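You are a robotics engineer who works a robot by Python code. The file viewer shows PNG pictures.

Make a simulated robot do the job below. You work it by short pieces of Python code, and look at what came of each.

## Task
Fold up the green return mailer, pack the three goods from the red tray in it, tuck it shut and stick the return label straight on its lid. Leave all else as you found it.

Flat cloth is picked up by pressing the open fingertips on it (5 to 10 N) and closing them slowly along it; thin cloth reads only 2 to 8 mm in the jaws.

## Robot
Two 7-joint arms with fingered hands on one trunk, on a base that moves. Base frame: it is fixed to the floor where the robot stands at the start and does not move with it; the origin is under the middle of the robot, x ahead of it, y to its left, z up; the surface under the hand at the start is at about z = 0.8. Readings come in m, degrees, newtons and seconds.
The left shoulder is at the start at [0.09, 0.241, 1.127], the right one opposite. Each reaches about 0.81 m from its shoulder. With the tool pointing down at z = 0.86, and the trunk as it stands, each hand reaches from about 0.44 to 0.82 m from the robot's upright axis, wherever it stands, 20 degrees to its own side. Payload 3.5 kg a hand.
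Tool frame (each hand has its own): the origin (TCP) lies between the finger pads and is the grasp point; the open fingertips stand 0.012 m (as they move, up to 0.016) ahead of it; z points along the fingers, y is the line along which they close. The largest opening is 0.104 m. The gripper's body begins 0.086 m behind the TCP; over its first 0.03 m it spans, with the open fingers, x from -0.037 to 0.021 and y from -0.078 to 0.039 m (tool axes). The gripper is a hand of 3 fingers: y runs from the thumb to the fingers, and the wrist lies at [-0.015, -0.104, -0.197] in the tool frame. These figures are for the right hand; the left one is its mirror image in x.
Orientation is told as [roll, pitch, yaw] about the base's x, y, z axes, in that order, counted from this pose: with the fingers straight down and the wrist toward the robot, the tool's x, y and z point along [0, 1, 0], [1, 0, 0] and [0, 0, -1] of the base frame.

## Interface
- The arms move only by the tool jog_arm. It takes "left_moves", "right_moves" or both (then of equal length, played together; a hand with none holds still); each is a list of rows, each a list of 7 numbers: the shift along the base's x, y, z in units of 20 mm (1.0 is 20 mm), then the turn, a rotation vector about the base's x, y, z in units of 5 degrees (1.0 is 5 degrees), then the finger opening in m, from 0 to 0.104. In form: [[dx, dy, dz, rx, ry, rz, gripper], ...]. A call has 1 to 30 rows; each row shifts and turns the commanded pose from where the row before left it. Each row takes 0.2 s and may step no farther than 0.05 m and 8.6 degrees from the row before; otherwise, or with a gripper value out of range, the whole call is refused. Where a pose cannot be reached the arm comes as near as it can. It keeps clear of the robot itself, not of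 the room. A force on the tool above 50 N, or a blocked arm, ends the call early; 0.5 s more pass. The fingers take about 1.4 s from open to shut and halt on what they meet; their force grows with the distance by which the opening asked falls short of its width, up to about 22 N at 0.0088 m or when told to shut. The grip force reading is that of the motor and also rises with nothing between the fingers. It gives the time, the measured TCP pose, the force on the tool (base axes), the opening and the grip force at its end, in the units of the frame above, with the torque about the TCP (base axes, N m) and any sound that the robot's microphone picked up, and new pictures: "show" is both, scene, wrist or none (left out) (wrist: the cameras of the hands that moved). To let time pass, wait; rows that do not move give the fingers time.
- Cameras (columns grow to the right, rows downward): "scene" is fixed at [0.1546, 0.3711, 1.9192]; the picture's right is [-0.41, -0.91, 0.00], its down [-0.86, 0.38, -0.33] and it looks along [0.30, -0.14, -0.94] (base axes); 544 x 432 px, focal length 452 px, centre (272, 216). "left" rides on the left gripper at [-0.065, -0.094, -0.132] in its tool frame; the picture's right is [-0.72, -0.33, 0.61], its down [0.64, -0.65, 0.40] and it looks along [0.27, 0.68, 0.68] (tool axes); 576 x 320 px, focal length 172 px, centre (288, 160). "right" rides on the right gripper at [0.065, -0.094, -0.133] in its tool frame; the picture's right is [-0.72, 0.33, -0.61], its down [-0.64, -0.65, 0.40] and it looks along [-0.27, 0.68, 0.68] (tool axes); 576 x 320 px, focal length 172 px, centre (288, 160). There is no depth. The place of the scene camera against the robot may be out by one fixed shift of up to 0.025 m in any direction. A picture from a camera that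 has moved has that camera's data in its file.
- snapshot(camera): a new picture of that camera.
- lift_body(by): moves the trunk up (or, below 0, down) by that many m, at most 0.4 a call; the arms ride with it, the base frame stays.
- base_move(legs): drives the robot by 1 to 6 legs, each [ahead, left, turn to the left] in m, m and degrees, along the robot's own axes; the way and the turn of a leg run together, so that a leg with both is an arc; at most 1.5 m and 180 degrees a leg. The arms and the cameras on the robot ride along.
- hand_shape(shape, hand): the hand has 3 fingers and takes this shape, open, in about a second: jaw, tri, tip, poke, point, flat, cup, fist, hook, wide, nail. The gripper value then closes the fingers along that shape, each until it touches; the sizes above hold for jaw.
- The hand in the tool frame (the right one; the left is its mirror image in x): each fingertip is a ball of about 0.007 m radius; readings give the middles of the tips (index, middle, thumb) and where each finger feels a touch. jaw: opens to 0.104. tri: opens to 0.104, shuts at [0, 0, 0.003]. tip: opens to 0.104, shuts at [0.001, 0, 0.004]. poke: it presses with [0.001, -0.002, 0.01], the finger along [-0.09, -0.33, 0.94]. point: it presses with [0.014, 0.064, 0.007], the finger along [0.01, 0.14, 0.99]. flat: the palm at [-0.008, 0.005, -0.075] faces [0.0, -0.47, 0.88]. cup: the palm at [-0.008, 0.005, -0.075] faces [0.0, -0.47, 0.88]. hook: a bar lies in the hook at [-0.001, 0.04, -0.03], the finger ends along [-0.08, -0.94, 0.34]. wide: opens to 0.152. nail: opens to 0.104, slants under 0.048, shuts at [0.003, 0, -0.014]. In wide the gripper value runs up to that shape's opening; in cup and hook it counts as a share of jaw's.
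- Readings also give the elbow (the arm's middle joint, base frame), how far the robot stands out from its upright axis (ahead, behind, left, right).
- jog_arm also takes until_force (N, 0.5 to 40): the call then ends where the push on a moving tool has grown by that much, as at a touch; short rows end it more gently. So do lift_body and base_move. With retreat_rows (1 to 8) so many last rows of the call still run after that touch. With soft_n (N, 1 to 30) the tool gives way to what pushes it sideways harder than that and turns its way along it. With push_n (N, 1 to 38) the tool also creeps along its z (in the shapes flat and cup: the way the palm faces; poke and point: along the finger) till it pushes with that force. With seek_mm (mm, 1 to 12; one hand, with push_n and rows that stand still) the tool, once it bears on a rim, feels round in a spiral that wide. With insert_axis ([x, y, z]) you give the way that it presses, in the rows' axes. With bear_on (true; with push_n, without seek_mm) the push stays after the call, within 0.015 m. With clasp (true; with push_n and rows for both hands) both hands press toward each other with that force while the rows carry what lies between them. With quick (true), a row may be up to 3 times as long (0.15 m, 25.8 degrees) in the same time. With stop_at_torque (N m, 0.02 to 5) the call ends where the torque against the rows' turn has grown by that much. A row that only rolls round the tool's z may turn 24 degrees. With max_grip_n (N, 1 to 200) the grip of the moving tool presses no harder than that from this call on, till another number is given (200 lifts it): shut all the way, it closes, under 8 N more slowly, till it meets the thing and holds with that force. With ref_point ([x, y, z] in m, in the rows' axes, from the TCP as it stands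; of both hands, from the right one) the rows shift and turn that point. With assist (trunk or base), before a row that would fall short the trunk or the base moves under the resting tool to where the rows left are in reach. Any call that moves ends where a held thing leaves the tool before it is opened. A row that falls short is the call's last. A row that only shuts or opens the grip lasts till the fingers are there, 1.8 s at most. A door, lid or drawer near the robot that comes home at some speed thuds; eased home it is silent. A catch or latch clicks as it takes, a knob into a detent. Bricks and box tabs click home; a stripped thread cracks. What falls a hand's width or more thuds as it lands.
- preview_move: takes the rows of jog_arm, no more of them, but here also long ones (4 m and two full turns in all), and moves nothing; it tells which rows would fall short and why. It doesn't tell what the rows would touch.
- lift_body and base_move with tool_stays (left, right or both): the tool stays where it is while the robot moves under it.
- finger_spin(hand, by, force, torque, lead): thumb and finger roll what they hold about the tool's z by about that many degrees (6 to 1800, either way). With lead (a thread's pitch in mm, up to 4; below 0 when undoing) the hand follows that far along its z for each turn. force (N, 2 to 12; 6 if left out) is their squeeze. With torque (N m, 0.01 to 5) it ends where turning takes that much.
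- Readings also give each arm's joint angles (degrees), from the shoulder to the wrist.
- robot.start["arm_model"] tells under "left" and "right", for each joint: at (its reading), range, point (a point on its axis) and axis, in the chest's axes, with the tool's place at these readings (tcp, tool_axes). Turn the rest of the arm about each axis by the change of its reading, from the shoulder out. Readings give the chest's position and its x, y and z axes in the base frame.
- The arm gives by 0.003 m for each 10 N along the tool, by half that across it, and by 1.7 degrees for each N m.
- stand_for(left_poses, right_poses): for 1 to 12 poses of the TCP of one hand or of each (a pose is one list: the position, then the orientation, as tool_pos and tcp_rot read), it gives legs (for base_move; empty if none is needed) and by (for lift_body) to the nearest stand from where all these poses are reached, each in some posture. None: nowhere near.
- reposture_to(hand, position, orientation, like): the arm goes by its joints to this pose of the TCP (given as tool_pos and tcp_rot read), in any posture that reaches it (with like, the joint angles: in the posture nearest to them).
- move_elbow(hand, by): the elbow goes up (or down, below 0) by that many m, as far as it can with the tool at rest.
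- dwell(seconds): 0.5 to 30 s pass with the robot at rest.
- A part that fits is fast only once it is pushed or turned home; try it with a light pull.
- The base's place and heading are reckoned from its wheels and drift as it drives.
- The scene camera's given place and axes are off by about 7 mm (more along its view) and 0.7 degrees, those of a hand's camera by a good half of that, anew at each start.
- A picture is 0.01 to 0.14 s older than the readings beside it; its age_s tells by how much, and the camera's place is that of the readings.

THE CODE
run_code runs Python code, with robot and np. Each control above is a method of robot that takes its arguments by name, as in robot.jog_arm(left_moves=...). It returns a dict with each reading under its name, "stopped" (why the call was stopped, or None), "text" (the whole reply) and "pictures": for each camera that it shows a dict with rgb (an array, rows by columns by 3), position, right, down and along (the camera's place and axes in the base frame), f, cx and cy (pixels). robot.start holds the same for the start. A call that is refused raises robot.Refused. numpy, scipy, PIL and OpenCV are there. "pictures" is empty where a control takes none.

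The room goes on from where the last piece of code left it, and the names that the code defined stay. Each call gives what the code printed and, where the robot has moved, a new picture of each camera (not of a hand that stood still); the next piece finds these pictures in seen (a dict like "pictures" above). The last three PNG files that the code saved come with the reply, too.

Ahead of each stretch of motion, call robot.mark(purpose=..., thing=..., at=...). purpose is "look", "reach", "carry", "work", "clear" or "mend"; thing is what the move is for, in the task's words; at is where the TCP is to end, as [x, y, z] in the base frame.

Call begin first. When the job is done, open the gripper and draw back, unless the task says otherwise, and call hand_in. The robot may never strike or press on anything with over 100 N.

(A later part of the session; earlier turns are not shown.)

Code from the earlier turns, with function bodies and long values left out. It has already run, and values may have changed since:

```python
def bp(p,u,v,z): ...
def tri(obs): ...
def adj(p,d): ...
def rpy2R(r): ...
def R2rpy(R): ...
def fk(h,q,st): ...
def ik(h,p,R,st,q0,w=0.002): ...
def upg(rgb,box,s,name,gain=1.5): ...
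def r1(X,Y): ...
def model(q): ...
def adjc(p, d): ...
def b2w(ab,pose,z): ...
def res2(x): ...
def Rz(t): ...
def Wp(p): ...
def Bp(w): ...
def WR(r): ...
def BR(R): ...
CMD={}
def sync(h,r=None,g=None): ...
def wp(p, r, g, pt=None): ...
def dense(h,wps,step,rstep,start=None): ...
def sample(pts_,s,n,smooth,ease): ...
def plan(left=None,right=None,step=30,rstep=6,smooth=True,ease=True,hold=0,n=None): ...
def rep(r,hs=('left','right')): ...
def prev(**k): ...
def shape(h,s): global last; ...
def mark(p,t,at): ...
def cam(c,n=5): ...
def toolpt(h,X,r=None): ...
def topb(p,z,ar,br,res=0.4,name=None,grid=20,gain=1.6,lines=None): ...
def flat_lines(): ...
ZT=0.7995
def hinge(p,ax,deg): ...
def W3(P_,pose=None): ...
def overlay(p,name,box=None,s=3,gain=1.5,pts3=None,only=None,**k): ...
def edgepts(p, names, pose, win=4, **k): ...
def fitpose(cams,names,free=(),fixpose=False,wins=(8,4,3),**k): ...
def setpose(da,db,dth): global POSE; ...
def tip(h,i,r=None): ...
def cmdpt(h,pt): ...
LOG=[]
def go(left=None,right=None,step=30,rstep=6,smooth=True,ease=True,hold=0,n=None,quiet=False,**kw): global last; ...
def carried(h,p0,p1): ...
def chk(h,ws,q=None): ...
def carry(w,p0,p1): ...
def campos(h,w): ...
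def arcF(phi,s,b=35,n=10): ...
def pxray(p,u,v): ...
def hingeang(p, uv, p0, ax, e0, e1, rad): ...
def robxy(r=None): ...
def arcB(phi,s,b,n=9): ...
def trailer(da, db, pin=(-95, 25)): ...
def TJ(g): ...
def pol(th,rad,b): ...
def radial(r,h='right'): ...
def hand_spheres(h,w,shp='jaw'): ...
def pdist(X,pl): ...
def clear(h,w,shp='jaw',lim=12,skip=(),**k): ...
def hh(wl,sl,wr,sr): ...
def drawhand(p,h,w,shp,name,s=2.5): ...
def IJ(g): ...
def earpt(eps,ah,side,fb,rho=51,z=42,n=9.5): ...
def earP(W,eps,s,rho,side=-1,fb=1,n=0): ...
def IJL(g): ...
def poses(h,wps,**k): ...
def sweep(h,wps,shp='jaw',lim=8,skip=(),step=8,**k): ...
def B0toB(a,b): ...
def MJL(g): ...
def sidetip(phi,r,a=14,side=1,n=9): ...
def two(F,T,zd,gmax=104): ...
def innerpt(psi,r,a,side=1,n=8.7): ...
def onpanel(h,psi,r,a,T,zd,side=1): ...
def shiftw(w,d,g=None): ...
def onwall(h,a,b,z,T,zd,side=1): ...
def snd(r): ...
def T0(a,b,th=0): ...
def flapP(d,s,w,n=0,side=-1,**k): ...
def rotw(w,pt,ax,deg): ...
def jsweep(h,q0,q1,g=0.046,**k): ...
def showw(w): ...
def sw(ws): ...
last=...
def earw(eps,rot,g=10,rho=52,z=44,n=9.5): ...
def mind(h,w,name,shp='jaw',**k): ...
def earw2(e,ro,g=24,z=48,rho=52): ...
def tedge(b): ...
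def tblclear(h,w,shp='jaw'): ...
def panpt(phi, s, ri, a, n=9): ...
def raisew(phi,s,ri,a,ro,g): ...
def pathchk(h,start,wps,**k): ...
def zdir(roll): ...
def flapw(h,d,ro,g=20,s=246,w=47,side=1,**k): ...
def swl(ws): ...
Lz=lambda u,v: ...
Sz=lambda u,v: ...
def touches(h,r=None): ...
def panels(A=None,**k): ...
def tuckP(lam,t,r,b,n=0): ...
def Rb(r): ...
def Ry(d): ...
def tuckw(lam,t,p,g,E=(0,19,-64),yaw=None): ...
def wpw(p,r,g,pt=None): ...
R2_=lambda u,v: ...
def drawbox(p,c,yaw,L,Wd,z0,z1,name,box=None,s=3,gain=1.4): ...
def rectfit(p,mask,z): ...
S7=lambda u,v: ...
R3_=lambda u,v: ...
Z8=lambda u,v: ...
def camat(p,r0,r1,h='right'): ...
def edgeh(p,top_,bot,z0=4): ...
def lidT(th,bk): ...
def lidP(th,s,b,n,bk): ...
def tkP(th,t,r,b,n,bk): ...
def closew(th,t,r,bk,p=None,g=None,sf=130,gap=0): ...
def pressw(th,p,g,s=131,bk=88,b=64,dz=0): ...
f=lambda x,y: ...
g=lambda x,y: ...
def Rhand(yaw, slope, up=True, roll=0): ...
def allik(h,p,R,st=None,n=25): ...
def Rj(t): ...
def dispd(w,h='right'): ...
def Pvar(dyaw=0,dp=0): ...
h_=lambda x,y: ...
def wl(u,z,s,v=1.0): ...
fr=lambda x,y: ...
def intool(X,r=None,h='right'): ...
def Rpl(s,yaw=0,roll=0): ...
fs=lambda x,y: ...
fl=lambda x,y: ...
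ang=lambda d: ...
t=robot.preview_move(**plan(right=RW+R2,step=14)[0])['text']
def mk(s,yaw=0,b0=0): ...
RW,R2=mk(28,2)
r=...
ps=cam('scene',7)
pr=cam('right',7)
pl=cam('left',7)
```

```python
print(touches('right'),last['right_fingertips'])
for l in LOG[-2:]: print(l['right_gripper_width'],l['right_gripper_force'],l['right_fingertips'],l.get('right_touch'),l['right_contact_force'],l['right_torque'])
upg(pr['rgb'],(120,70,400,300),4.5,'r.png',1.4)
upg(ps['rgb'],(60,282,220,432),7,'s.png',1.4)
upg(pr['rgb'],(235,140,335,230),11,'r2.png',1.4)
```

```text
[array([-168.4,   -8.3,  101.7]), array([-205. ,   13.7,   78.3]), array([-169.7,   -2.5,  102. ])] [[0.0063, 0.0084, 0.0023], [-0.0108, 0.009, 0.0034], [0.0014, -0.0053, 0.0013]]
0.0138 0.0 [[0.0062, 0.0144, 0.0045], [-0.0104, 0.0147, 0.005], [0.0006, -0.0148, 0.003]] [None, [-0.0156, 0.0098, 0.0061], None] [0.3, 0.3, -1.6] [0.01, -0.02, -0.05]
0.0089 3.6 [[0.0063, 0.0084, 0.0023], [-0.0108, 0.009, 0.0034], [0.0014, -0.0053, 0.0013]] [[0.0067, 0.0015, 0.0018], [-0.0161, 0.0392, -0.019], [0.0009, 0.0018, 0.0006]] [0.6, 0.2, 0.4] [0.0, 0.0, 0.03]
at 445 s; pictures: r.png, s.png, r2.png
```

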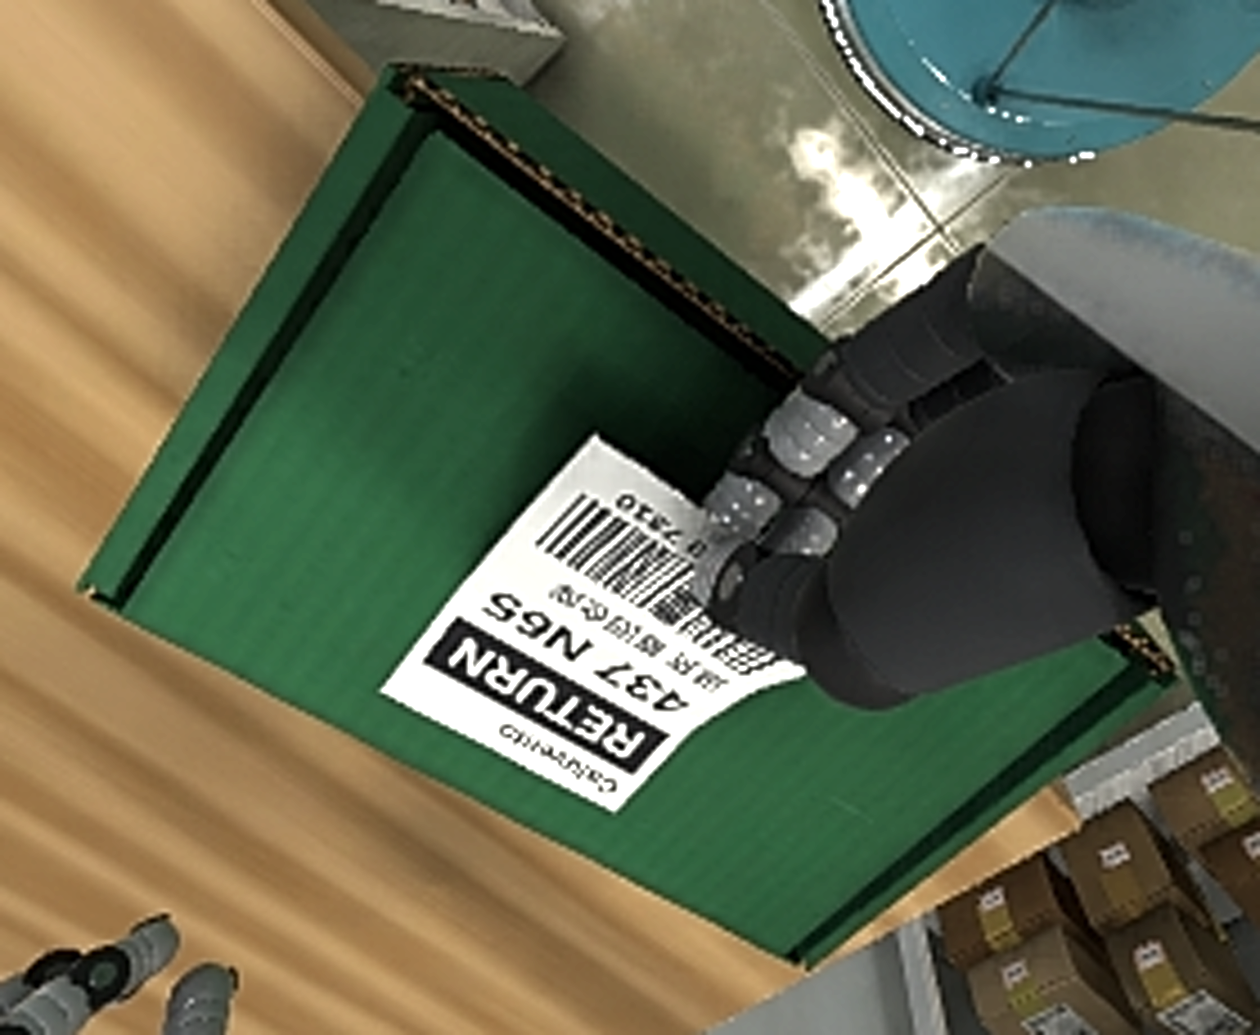

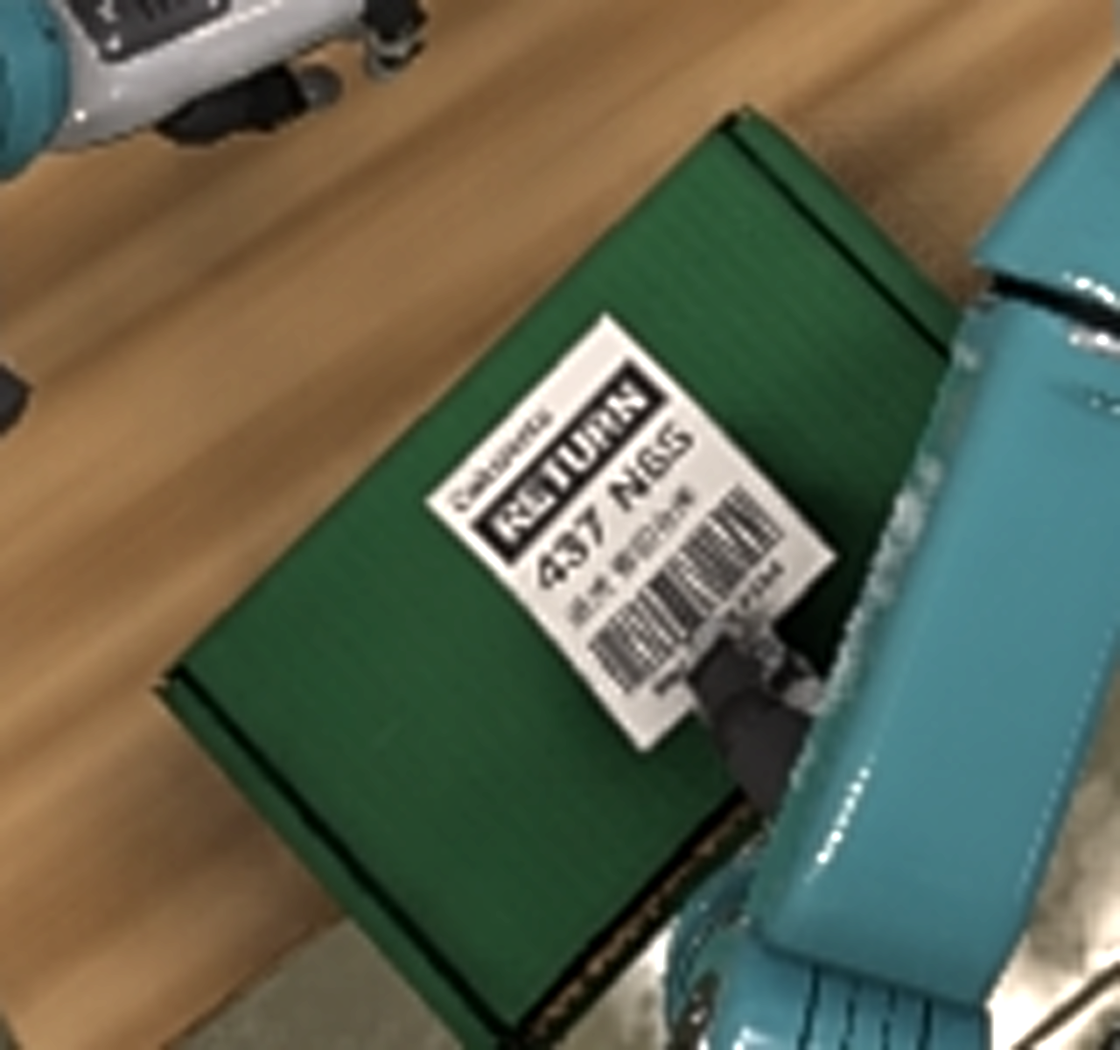

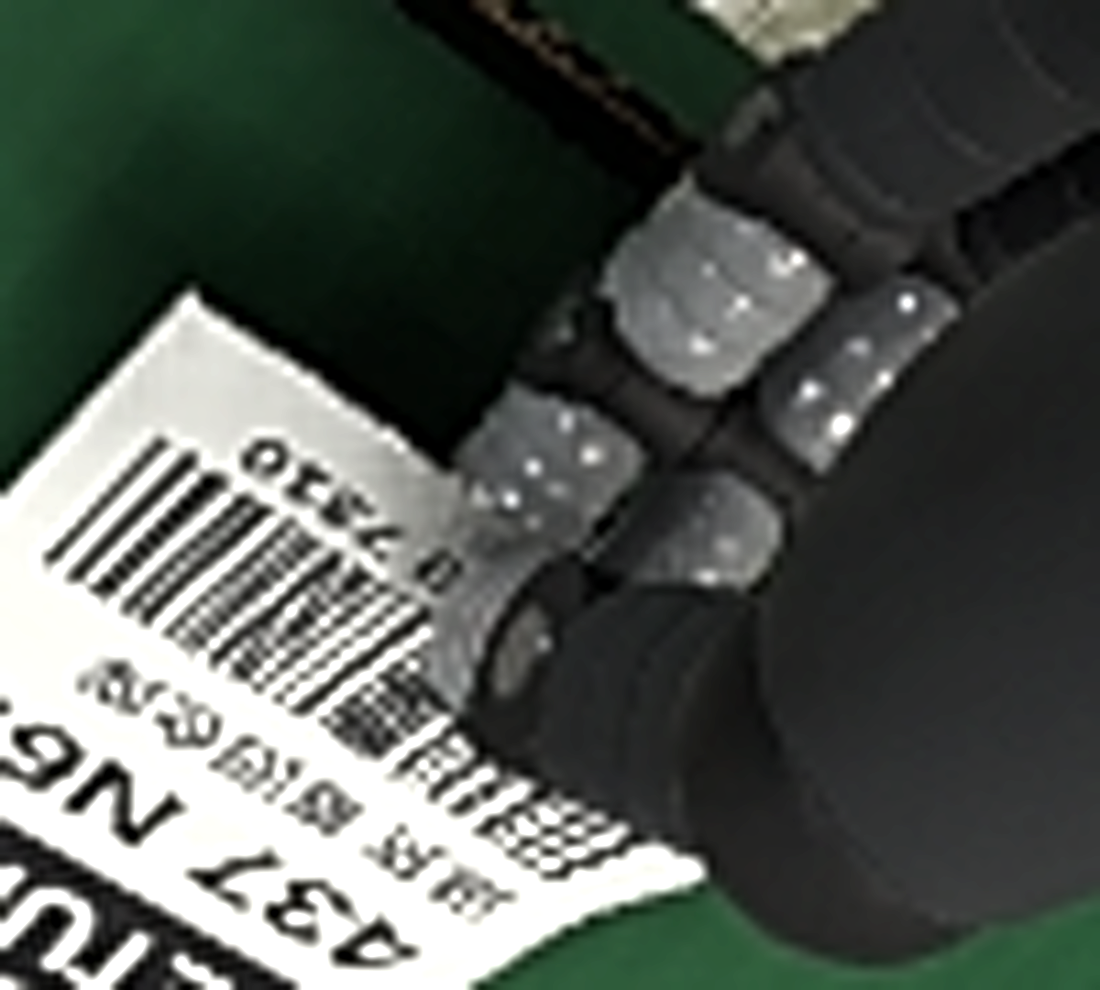

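```python
fs=lambda x,y:(60+x/7,282+y/7); fr=lambda x,y:(120+x/4.5,70+y/4.5); fl=lambda x,y:(280+x/4.5,y/4.5)
for nm,obs in [('back r',[(ps,*fs(765,115)),(pl,*fl(215,463))]),('back r3',[(ps,*fs(765,115)),(pl,*fl(215,463)),(pr,*fr(78,587))]),
   ('lab fr',[(ps,*fs(605,311)),(pl,*fl(458,516))]),('lab fl',[(ps,*fs(423,500)),(pl,*fl(850,704))]),('lab fr3',[(pr,*fr(380,691)),(pl,*fl(458,516))]),('lab fl3',[(pr,*fr(617,813)),(pl,*fl(850,704))]),
   ('lid fr',[(pr,*fr(440,132)),(pl,*fl(672,38))]),('back l',[(ps,*fs(155,688)),(pr,*fr(808,967))])]:
    X,e=tri(obs);print(nm,np.round(Bp(X),1),e)
for nm,uv in [('front r top',(388,65)),('front l top',(1176,678)),('back r',(78,587)),('back l',(808,967))]:
    print(nm,np.round(Bp(bp(pr,*fr(*uv),ZT+0.082)),1))
print([round(tedge(b),1) for b in (-120,0,14,130)])
print('edge px',np.round(Bp(bp(ps,*fs(345,918),ZT)),1),np.round(Bp(bp(ps,*fs(135,1048),ZT)),1))
```

```text
back r [ -35.9 -106.2   79. ] [array([-0.1, -0.2]), array([ 0.4, -0.1])]
back r3 [ -35.9 -103.7   79. ] [array([-0.9,  0.5]), array([1.3, 0.7]), array([-3.9, -1.1])]
lab fr [-57.  -30.1  86.8] [array([0.1, 1. ]), array([-2.5,  0.5])]
lab fl [-66.1  44.6  90.4] [array([-0.1,  0.2]), array([-0.9, -0.1])]
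lab fr3 [-61.8 -29.8  80.9] [array([-2.8,  0.4]), array([3.3, 0.7])]
lab fl3 [-72.1  44.8  79.8] [array([-2.5, -0.3]), array([6.7, 0.7])]
lid fr [-185.6 -105.8   74.6] [array([-4.5, -0.7]), array([ 4.1, -0.3])]
back l [-55.9 144.3  73.8] [array([-0.2,  1.7]), array([-2.2,  0.1])]
front r top [-193.1 -114.9   82. ]
front l top [-217.8  117.5   82. ]
back r [-41.2 -99.3  82. ]
back l [-67.4 136.   82. ]
[np.float64(-148.8), np.float64(-141.4), np.float64(-140.5), np.float64(-133.3)]
edge px [-133.5  156.3    0. ] [-121.3  228.5    0. ]
at 445 s; pictures: none, as the robot has not moved
```

```python
LW=[wp([10,-6,118],[0,0,-88],20),wp([-85,6,120],[0,0,-84],42),wp([-98,7,108],[0,0,-84],44)]
wPin=wp([-98,7,84],[0,0,-84],44)
chk('left',LW+[wPin]);print(hh(wPin,'jaw',CMD['right'],'jaw'))
t=robot.preview_move(**plan(left=LW+[wPin],step=20)[0])['text'];print(t)
if t.startswith('every row'):
    mark('mend','green return mailer',wPin)
    r=go(left=LW,step=20,rstep=4,quiet=True);print(r['stopped'])
    if not r['stopped']:
        r=go(left=[wPin],step=3,ease=False,until_force=5)
        print(touches('left'),touches('right'))
ps=cam('scene',7); pr=cam('right',7); pl=cam('left',7)
upg(pr['rgb'],(120,70,400,320),4,'r.png',1.4)
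upg(pl['rgb'],(220,40,500,300),4,'l.png',1.4)
```

```text
left [ 10.  -6. 118.] [  0.   0. -88.] q [ 91.  18. -76.  72.  98. -66. -35.] err 0.0 elbow [-156.  313.  284.] wrist [ 21.  99. 315.]
left [-85.   6. 120.] [  0.   0. -84.] q [ 89.  29. -77. 104.  87. -62.  -9.] err 0.0 elbow [-174.  372.  277.] wrist [-81. 111. 317.]
left [-98.   7. 108.] [  0.   0. -84.] q [ 88.  30. -78. 107.  84. -61.  -6.] err 0.0 elbow [-177.  377.  271.] wrist [-94. 112. 305.]
left [-98.   7.  84.] [  0.   0. -84.] q [ 85.  30. -80. 107.  82. -59.  -7.] err 0.0 elbow [-180.  378.  259.] wrist [-94. 112. 281.]
50
every row is in reach
left fingertips at the last pose, as now bent (base frame): [[0.33, 0.594, 0.88], [0.346, 0.601, 0.88], [0.328, 0.615, 0.881]]
stopped in row 2 (right hand): the held thing left the tool; the commanded pose is now the measured one
at 446 s; pictures: scene, left, r.png, l.png
```

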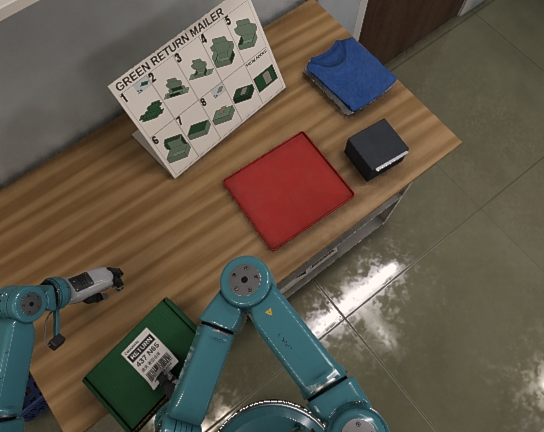

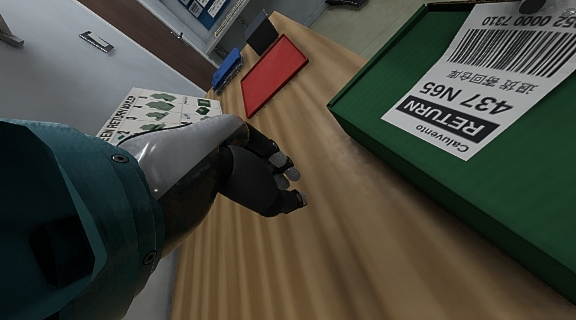

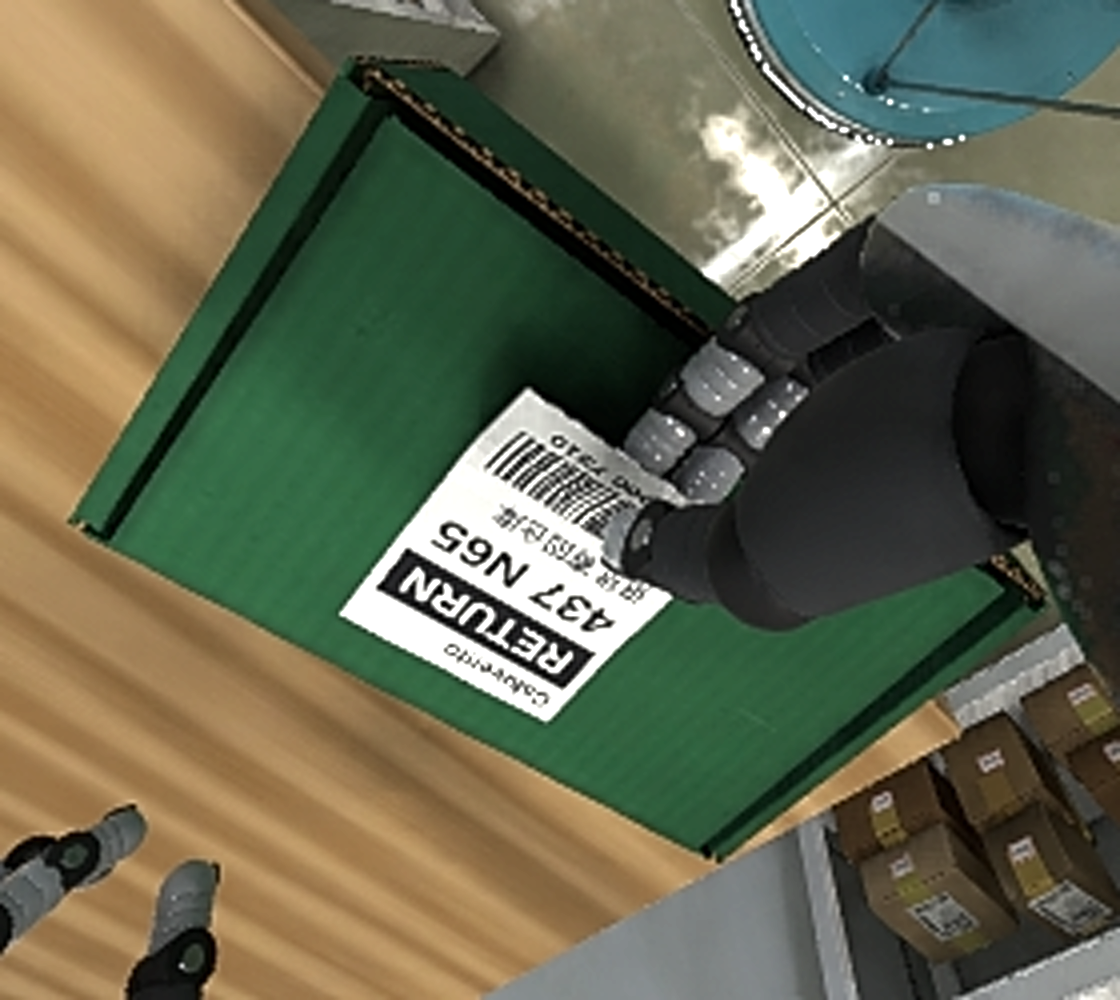

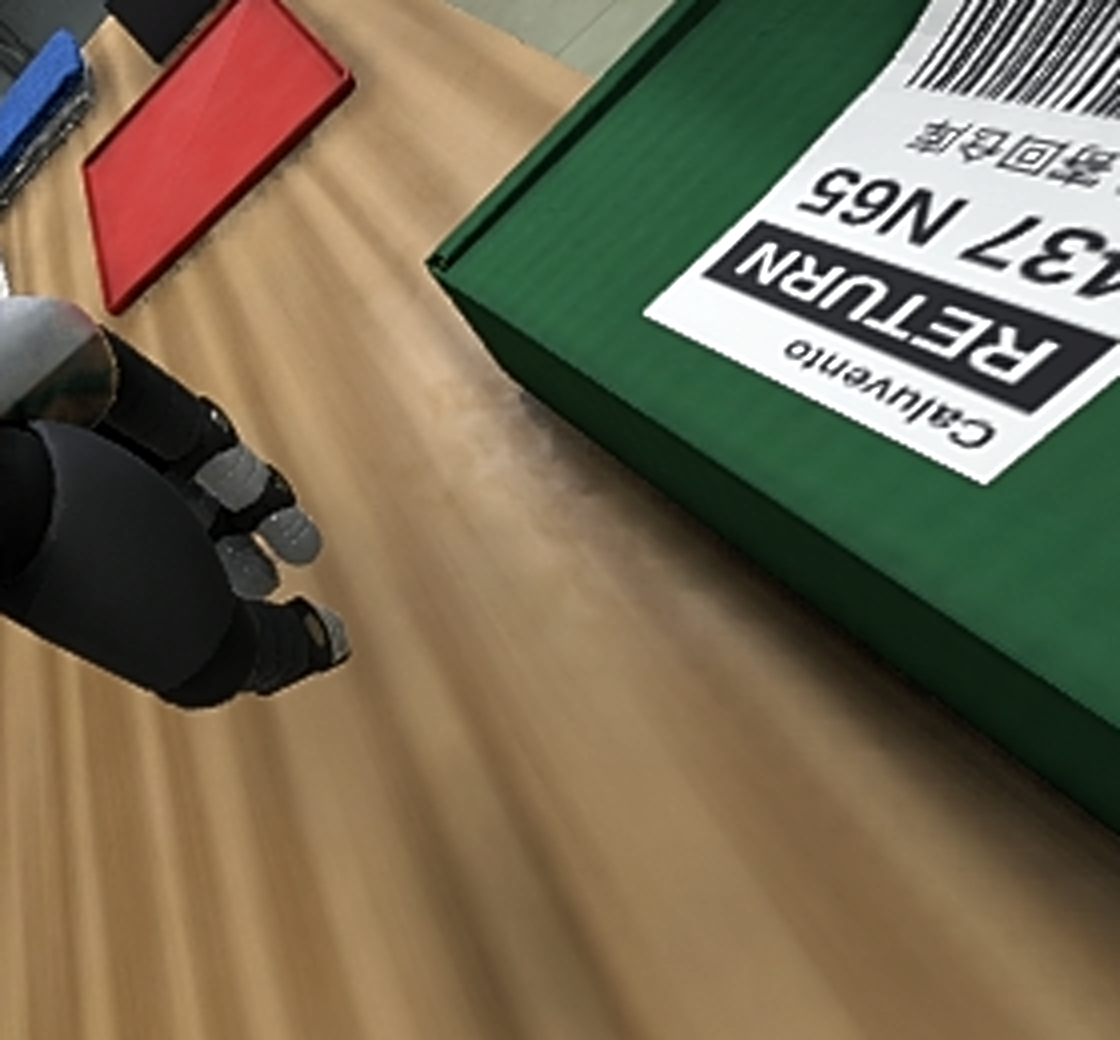

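```python
rep(last);print(touches('right'))
sync('left',last,max(0.008,last['left_gripper_width']))
mark('mend','green return mailer',wPin)
r=go(left=LW,step=20,rstep=4,quiet=True);print(r['stopped'])
if not r['stopped']:
    r=go(left=[wPin],step=3,ease=False,until_force=5)
    print(touches('left'),touches('right'))
ps=cam('scene',7); pr=cam('right',7); pl=cam('left',7)
upg(pr['rgb'],(120,70,400,320),4,'r.png',1.4)
upg(pl['rgb'],(220,40,500,300),4,'l.png',1.4)
```

```text
t 446.2 stopped: stopped in row 2 (right hand): the held thing left the tool; the commanded pose is now the measured one
  left tcp [ 52.3 -14.9 104.4] rot [  0.2   0.2 -90. ] F [ 0.3  0.  -0.5] T [-0.01  0.    0.02] w 0.0135 gf 0.0 cmd-err [0. 0. 0.]
     tips [[47.0, -29.3, 100.6], [63.0, -29.5, 100.6], [51.9, -0.4, 101.1]] elbow [-150.  262.  286.] q [91.7, 8.1, -74.1, 51.4, 100.4, -69.6, -49.3]
  right tcp [-169.5   -1.3  103.8] rot [  -0.8   61.9 -178.9] F [ 0.1 -0.4  1.5] T [-0.02 -0.03  0.03] w 0.0068 gf 0.0 cmd-err [ 2.5 -0.7  0.2]
     tips [[-171.6, -7.3, 90.0], [-171.5, 9.5, 91.8], [-161.2, -1.7, 113.5]] elbow [-180. -244.  296.] q [96.4, 7.9, -95.2, 131.2, -119.8, 100.2, 116.9]
  > right_touch: [-, [-0.0153, 0.0397, -0.0205], -]
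  > left joints allow a turn about the tool's z of: [10.0, -150.0]
  > stopped in row 2 (right hand): the held thing left the tool; the commanded pose is now the measured one
[None, array([-206.7,   13. ,   78.5]), None]
None
t 450.8 stopped: stopped in row 8 (left hand): the force on the tool changed by as much as was asked; the commanded pose now lies on the row's line, as far along as the tool got
  left tcp [-99.1   5.7  91.2] rot [  0.   -0.2 -84. ] F [-0.3 -0.   0.1] T [ 0.   -0.02 -0.01] w 0.0432 gf 0.1 cmd-err [ 1.1  1.3 -0. ]
     tips [[-101.3, -23.9, 87.0], [-84.2, -22.2, 86.9], [-101.6, 34.4, 87.9]] elbow [-179.  381.  267.] q [87.3, 30.5, -80.4, 107.4, 82.9, -58.8, -6.2]
  right tcp [-169.4   -1.4  104.1] rot [  -0.6   61.9 -178.9] F [ 0.7 -1.   0.3] T [-0.01  0.01  0.04] w 0.0064 gf 0.0 cmd-err [ 2.4 -0.6 -0.1]
     tips [[-170.9, -7.9, 93.0], [-171.4, 9.4, 92.1], [-161.2, -1.8, 113.8]] elbow [-177. -246.  300.] q [96.5, 7.9, -95.1, 131.2, -119.6, 100.2, 116.8]
  > left_touch: [-, [0.0142, 0.028, 0.0117], -]
  > right_touch: [-, [-0.0171, 0.0374, -0.0161], -]
  > left joints allow a turn about the tool's z of: [160.0, -90.0]
  > stopped in row 8 (left hand): the force on the tool changed by as much as was asked; the commanded pose now lies on the row's line, as far along as the tool got
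[None, array([-82. , -20.7,  79.6]), None] [None, array([-201.7,   14.9,   78.8]), None]
at 451 s; pictures: scene, left, r.png, l.png
```

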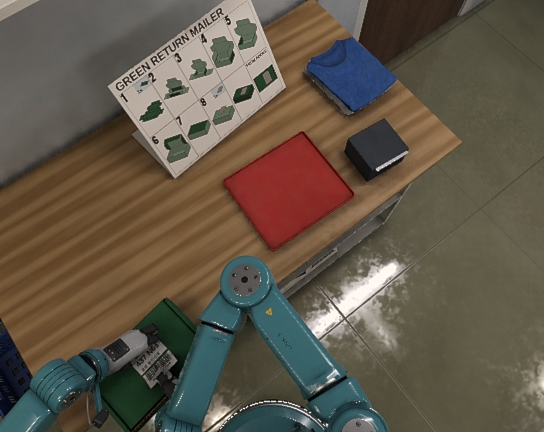

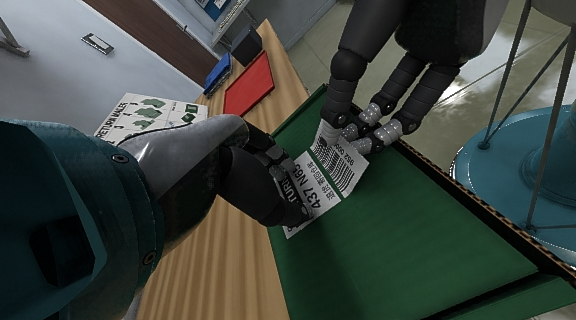

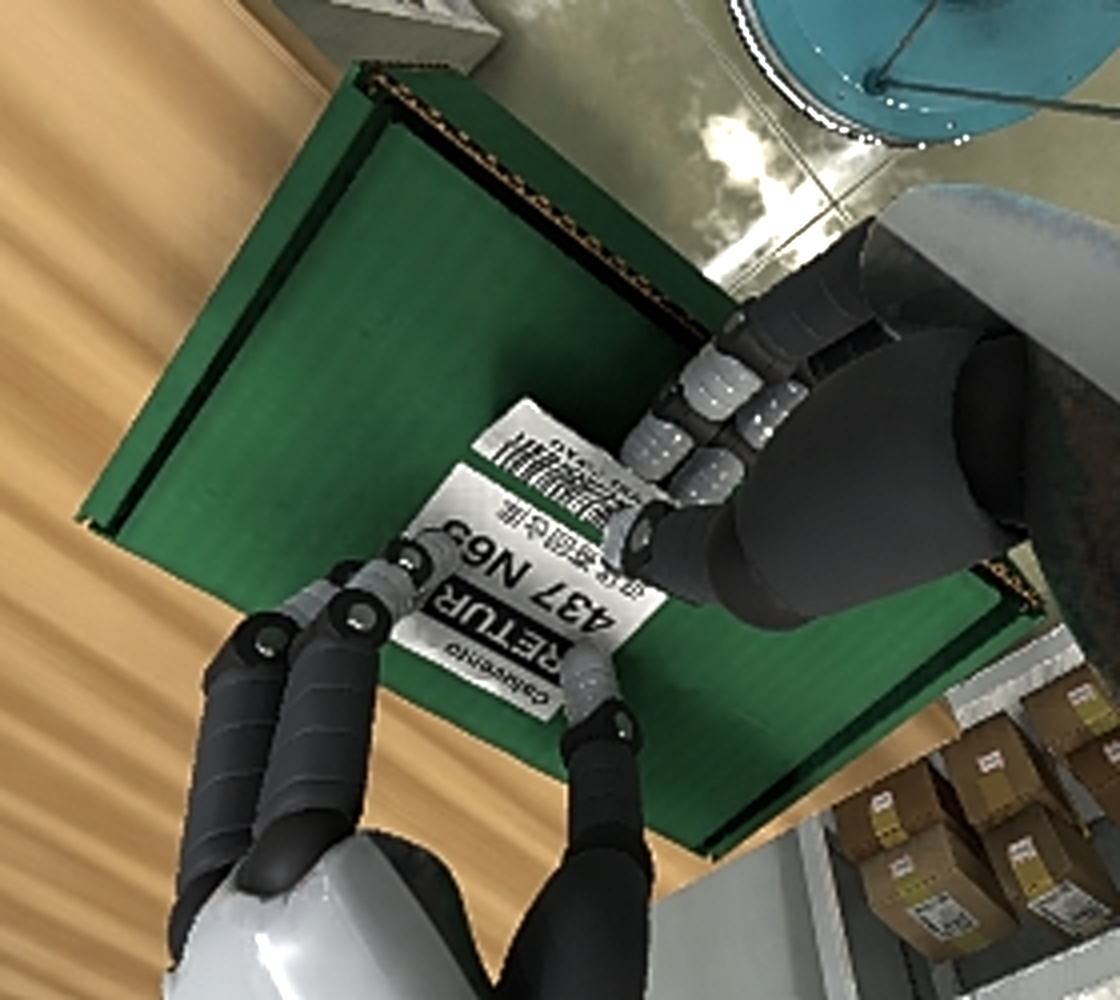

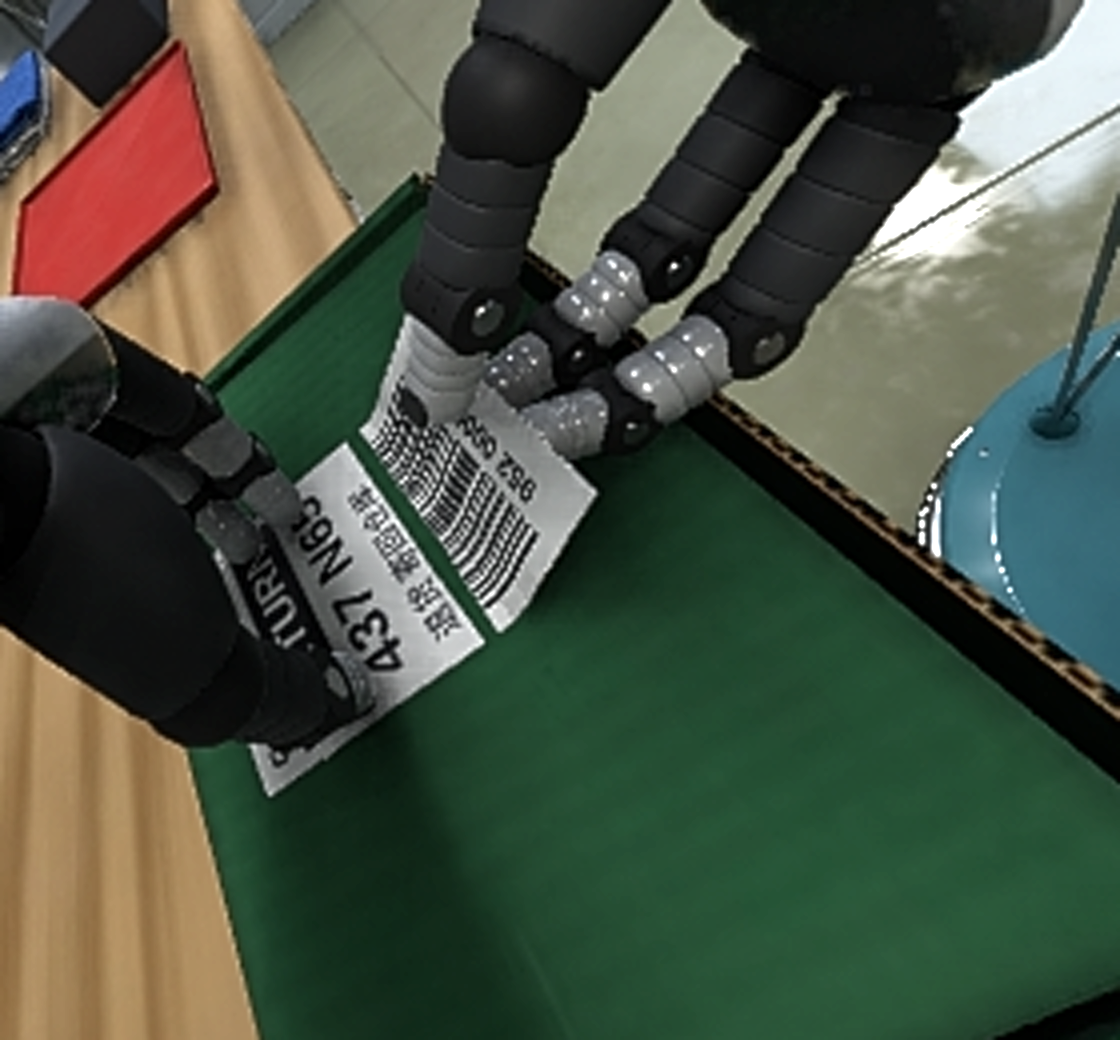

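```python
mark('mend','green return mailer',[22,-8,87])
r=go(left=[shiftw(CMD['left'],[0,0,-3.2])],right=[shiftw(CMD['right'],[3,0,5])],n=2,hold=2,ease=False)
print(touches('left'),touches('right'))
Fz=r['left_mean force'][2] if 'left_mean force' in r else r['left_contact_force'][2]
if not r['stopped'] and 5<Fz<16:
    piv=Bp(CMD['left'][0])
    wl_=shiftw(rotw(CMD['left'],piv,[0,0,1],-1.5),[35,-3,0]); wr_=shiftw(rotw(CMD['right'],piv,[0,0,1],-1.5),[35,-3,0])
    r=go(left=[wl_],right=[wr_],step=6)
    print(touches('left'),touches('right'))
ps=cam('scene',7); pr=cam('right',7); pl=cam('left',7)
topb(ps,79,(-190,50),(-150,150),0.3,'b.png',grid=20,gain=1.3)
upg(pl['rgb'],(220,40,500,300),4,'l.png',1.4)
```

```text
t 451.8 stopped: None
  left tcp [-98.2   6.3  92.3] rot [  0.1  -0.4 -84.1] F [-1.3 -2.5  7.5] T [-0.02 -0.04 -0.03] w 0.0435 gf 0.0 cmd-err [ 0.2  0.7 -4.3]
     tips [[-100.4, -23.3, 88.2], [-83.3, -21.7, 88.1], [-101.0, 35.8, 89.3]] elbow [-176.  379.  265.] q [87.2, 30.6, -80.3, 107.3, 83.0, -58.6, -6.6]
  right tcp [-166.9   -0.6  110. ] rot [  -0.7   62.  -179. ] F [-0.8  0.8  0.5] T [-0.03 -0.01  0.02] w 0.0063 gf 0.1 cmd-err [ 2.9 -1.4 -1. ]
     tips [[-168.5, -7.1, 98.9], [-168.9, 10.2, 98.0], [-158.7, -1.0, 119.7]] elbow [-180. -243.  301.] q [96.9, 8.1, -94.4, 130.9, -119.0, 100.3, 116.3]
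  > left_mean force: [-0.93, -0.67, 5.19]
  > left_touch: [-, [0.0154, 0.0271, 0.0112], [-0.0043, -0.0327, 0.0118]]
  > right_mean force: [-0.19, -0.09, -0.2]
  > left joints allow a turn about the tool's z of: [160.0, -90.0]
  > right joints allow a turn about the tool's z of: [40.0, -40.0]
[None, array([-80.1, -19.2,  81.3]), array([-105.8,   38.3,   80.3])] [None, None, None]
t 453.5 stopped: None
  left tcp [-64.3   5.1  91.5] rot [  0.4  -0.3 -85.3] F [-0.4 -0.3  5.7] T [-0.1  -0.05  0.  ] w 0.0444 gf 0.0 cmd-err [ 1.3 -1.1 -3.5]
     tips [[-67.1, -24.4, 87.3], [-50.0, -23.1, 87.3], [-66.5, 34.8, 88.5]] elbow [-173.  367.  265.] q [87.3, 27.7, -79.0, 98.0, 87.3, -59.7, -15.5]
  right tcp [-133.2   -0.9  110.4] rot [ -0.9  61.9 179.5] F [-2.8  1.9  0.8] T [0.03 0.01 0.03] w 0.0096 gf 0.0 cmd-err [ 4.  -2.4 -1.4]
     tips [[-134.9, -7.3, 99.3], [-134.9, 10.0, 98.4], [-124.1, -1.3, 121.7]] elbow [-180. -258.  302.] q [97.3, 10.3, -93.7, 125.3, -119.1, 97.3, 110.3]
  > left_touch: [[-0.0095, 0.0312, 0.0127], [0.0137, 0.0277, 0.0121], [-0.0033, -0.0337, 0.0121]]
  > right_touch: [-, [-0.0131, 0.0088, 0.011], [0.0008, -0.0074, 0.0]]
  > left joints allow a turn about the tool's z of: [140.0, -100.0]
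  > right joints allow a turn about the tool's z of: [70.0, -80.0]
[array([-71.1, -26.8,  78.9]), array([-48.3, -21.4,  79.6]), array([-70.3,  38.4,  79.2])] [None, array([-127.7,   12.4,   97.6]), array([-129.7,   -1.7,  116.9])]
at 453 s; pictures: scene, right, left, b.png, l.png
```

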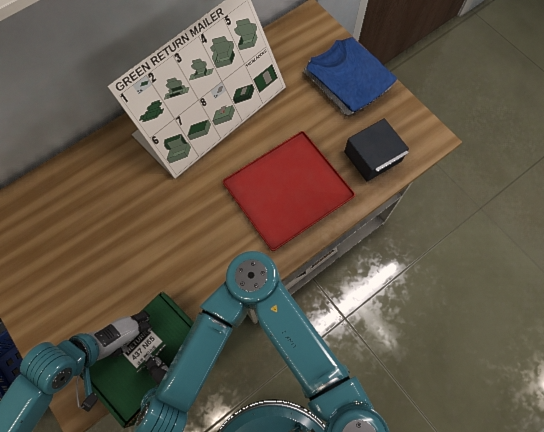

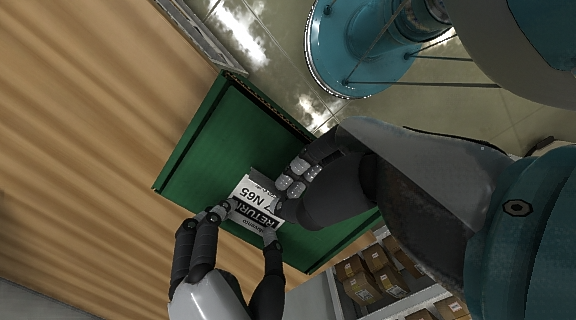

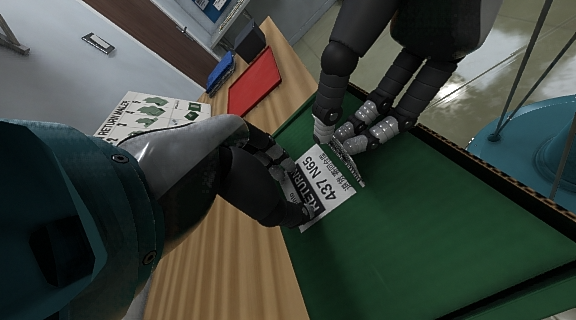

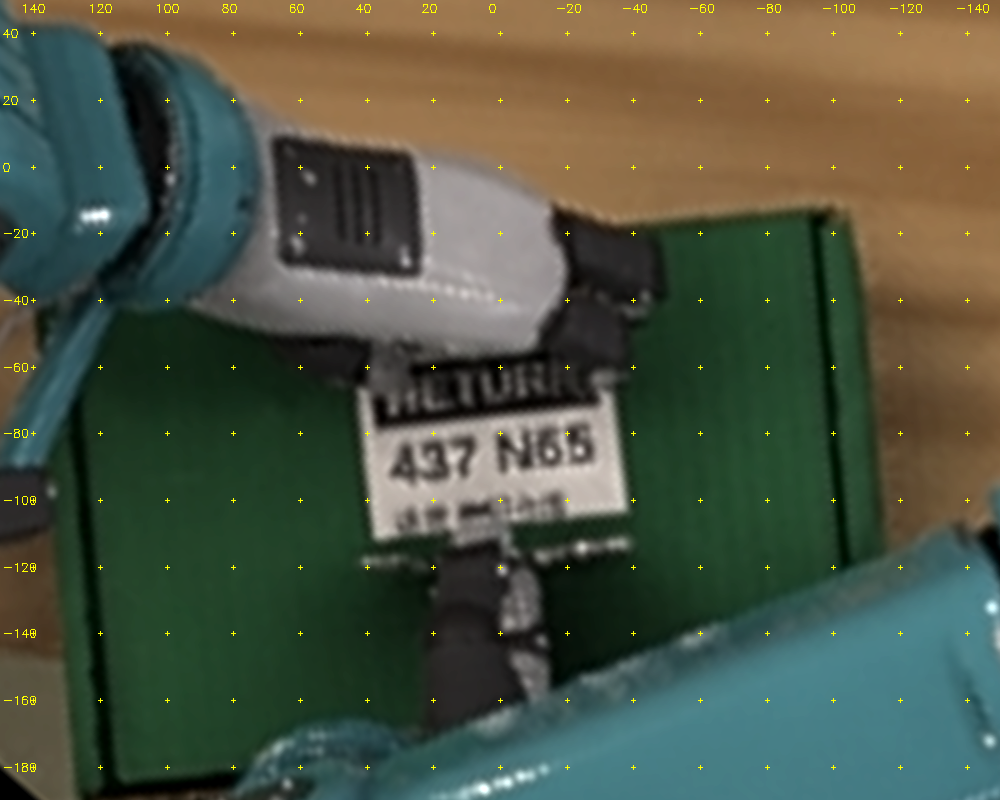

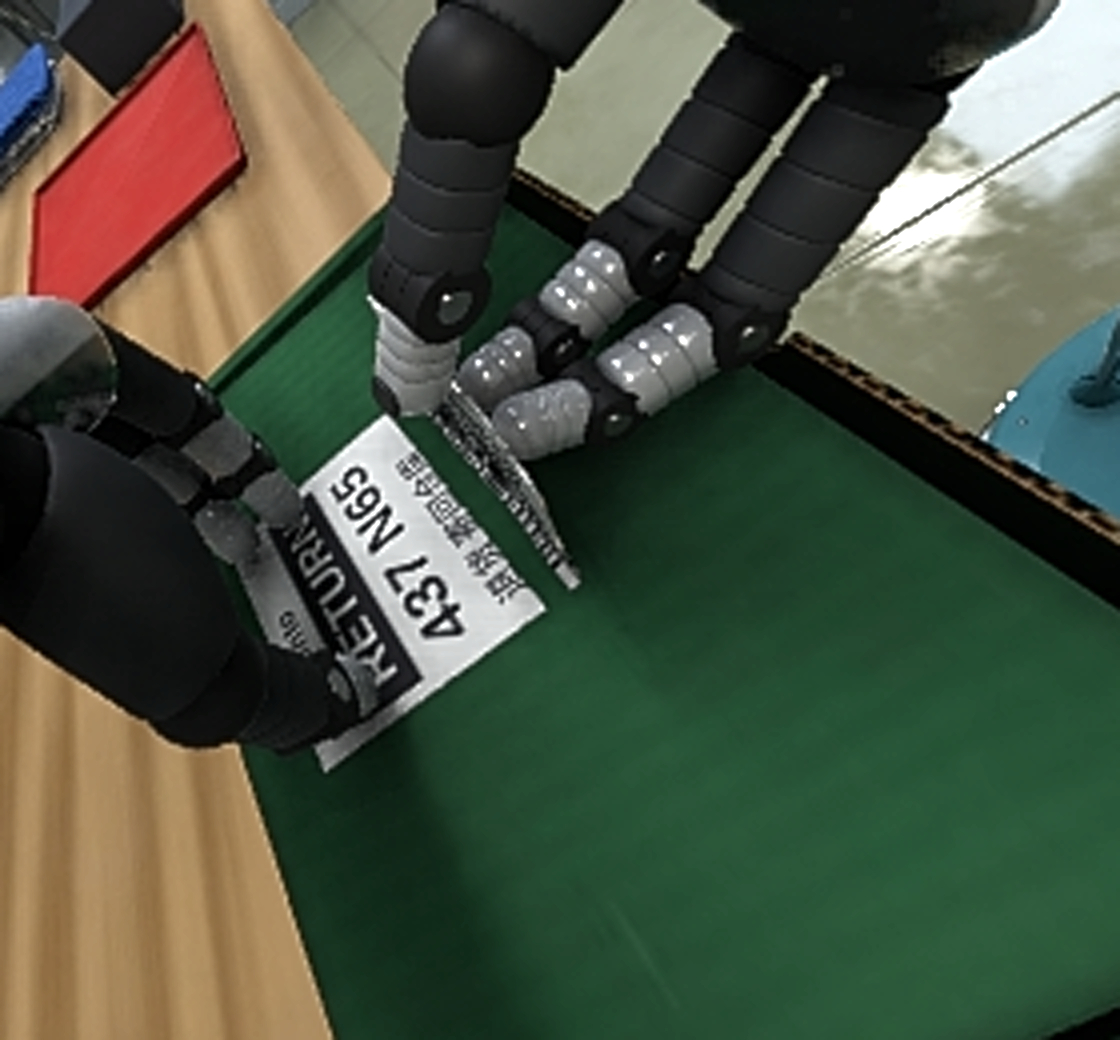

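```python
def mk2(s,yaw):
    RW=[[Wp(np.array([-139,-3,112.])),Rpl(28,0.5),0.016],[Wp(np.array([-158,-2,118.])),Rpl(31,yaw*0.15),0.022],[Wp(np.array([-182,0,120.])),Rpl(35,yaw*0.4),0.022]]
    R2=[[Wp(np.array([-212,4,108.])),Rpl((s+35)/2+3,yaw*0.8),0.022],[Wp(np.array([-222,6,78.])),Rpl(s,yaw),0.022],[Wp(np.array([-215,8,46.])),Rpl(s,yaw),0.022],[Wp(np.array([-105,0,44.])),Rpl(s,yaw),0.022]]
    return RW,R2
for s in (35,42,50):
    for yaw in (0,15,30):
        RW,R2=mk2(s,yaw)
        print(s,yaw,robot.preview_move(**plan(right=RW+R2,step=14,rstep=4)[0])['text'].split('\n')[0][:150])
RW,R2=mk2(42,15);chk('right',RW+R2)
mark('clear','return label',RW[-1])
r=go(left=[shiftw(CMD['left'],[0,0,-1.5])],n=1,quiet=True)
r=go(right=RW,step=5,rstep=2,ease=False,until_force=5)
print(touches('left'),touches('right'))
ps=cam('scene',7); pr=cam('right',7); pl=cam('left',7)
topb(ps,79,(-190,50),(-150,150),0.3,'b.png',grid=20,gain=1.3)
upg(pl['rgb'],(220,40,500,300),4,'l.png',1.4)
```

```text
35 0 right hand would fall short: row 8, 9, 10 (row 8: the arm would meet the robot's body; short by 0.006 m and 1.0 degrees; another posture of the arm re
35 15 right hand would fall short: row 8, 9, 10 (row 8: the arm would meet the robot's body; short by 0.005 m and 1.0 degrees; another posture of the arm re
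35 30 right hand would fall short: row 10, 11 (row 10: the arm would meet the robot's body; short by 0.01 m and 2.0 degrees; another posture of the arm reac
42 0 every row is in reach
42 15 every row is in reach
42 30 every row is in reach
50 0 every row is in reach
50 15 every row is in reach
50 30 every row is in reach
right [-139.   -3.  112.] [   0.   62. -180.] q [  98.   10.  -94.  126. -119.   98.  111.] err 0.0 elbow [-180. -256.  305.] wrist [-264.   11.  297.]
right [-158.   -2.  118.] [   0.   59. -178.] q [  98.   10.  -91.  128. -114.   99.  111.] err 0.0 elbow [-180. -255.  308.] wrist [-274.    9.  309.]
right [-182.    0.  120.] [   0.   55. -174.] q [  98.   10.  -89.  131. -109.   99.  110.] err 0.0 elbow [-180. -255.  308.] wrist [-285.    4.  319.]
right [-212.    4.  108.] [  -0.   49. -168.] q [  96.    9.  -88.  132. -105.   98.  106.] err 0.0 elbow [-181. -254.  298.] wrist [-292.    2.  317.]
right [-222.    6.   78.] [   0.   48. -165.] q [  93.    9.  -93.  133. -110.   95.  105.] err 0.0 elbow [-183. -253.  280.] wrist [-300.    1.  288.]
right [-215.    8.   46.] [   0.   48. -165.] q [  90.   10.  -98.  131. -116.   92.  103.] err 0.0 elbow [-186. -256.  263.] wrist [-293.    3.  256.]
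right [-105.    0.   44.] [   0.   48. -165.] q [  92.   15.  -95.  112. -112.   84.   80.] err 0.0 elbow [-189. -284.  277.] wrist [-183.   -5.  254.]
t 456.9 stopped: None
  left tcp [-63.9   3.3  91.5] rot [  0.3  -0.1 -85.5] F [ 0.5 -0.4  7.3] T [-0.01 -0.04  0.1 ] w 0.0428 gf 0.1 cmd-err [ 0.9  0.7 -5. ]
     tips [[-66.9, -26.3, 87.2], [-52.2, -25.3, 86.9], [-68.4, 31.8, 89.4]] elbow [-172.  364.  264.] q [87.4, 27.4, -78.9, 97.4, 87.9, -60.1, -16.2]
  right tcp [-184.     1.5  120.7] rot [  -0.5   55.3 -174.6] F [ 1.1 -0.3 -1. ] T [-0.02  0.04 -0.02] w 0.0229 gf 0.1 cmd-err [ 2.  -1.5 -0.7]
     tips [[-190.8, -5.2, 103.4], [-192.3, 12.0, 103.4], [-170.8, 1.8, 134.6]] elbow [-181. -255.  306.] q [97.0, 9.4, -88.9, 131.4, -110.0, 99.7, 111.0]
  > left_touch: [-, [0.0133, 0.0279, 0.0128], [-0.0047, -0.033, 0.0115]]
  > right joints allow a turn about the tool's z of: [40.0, -40.0]
[None, array([-48.4, -23.5,  78.8]), array([-71.2,  35.8,  79.9])] [None, None, None]
at 457 s; pictures: scene, right, b.png, l.png
```

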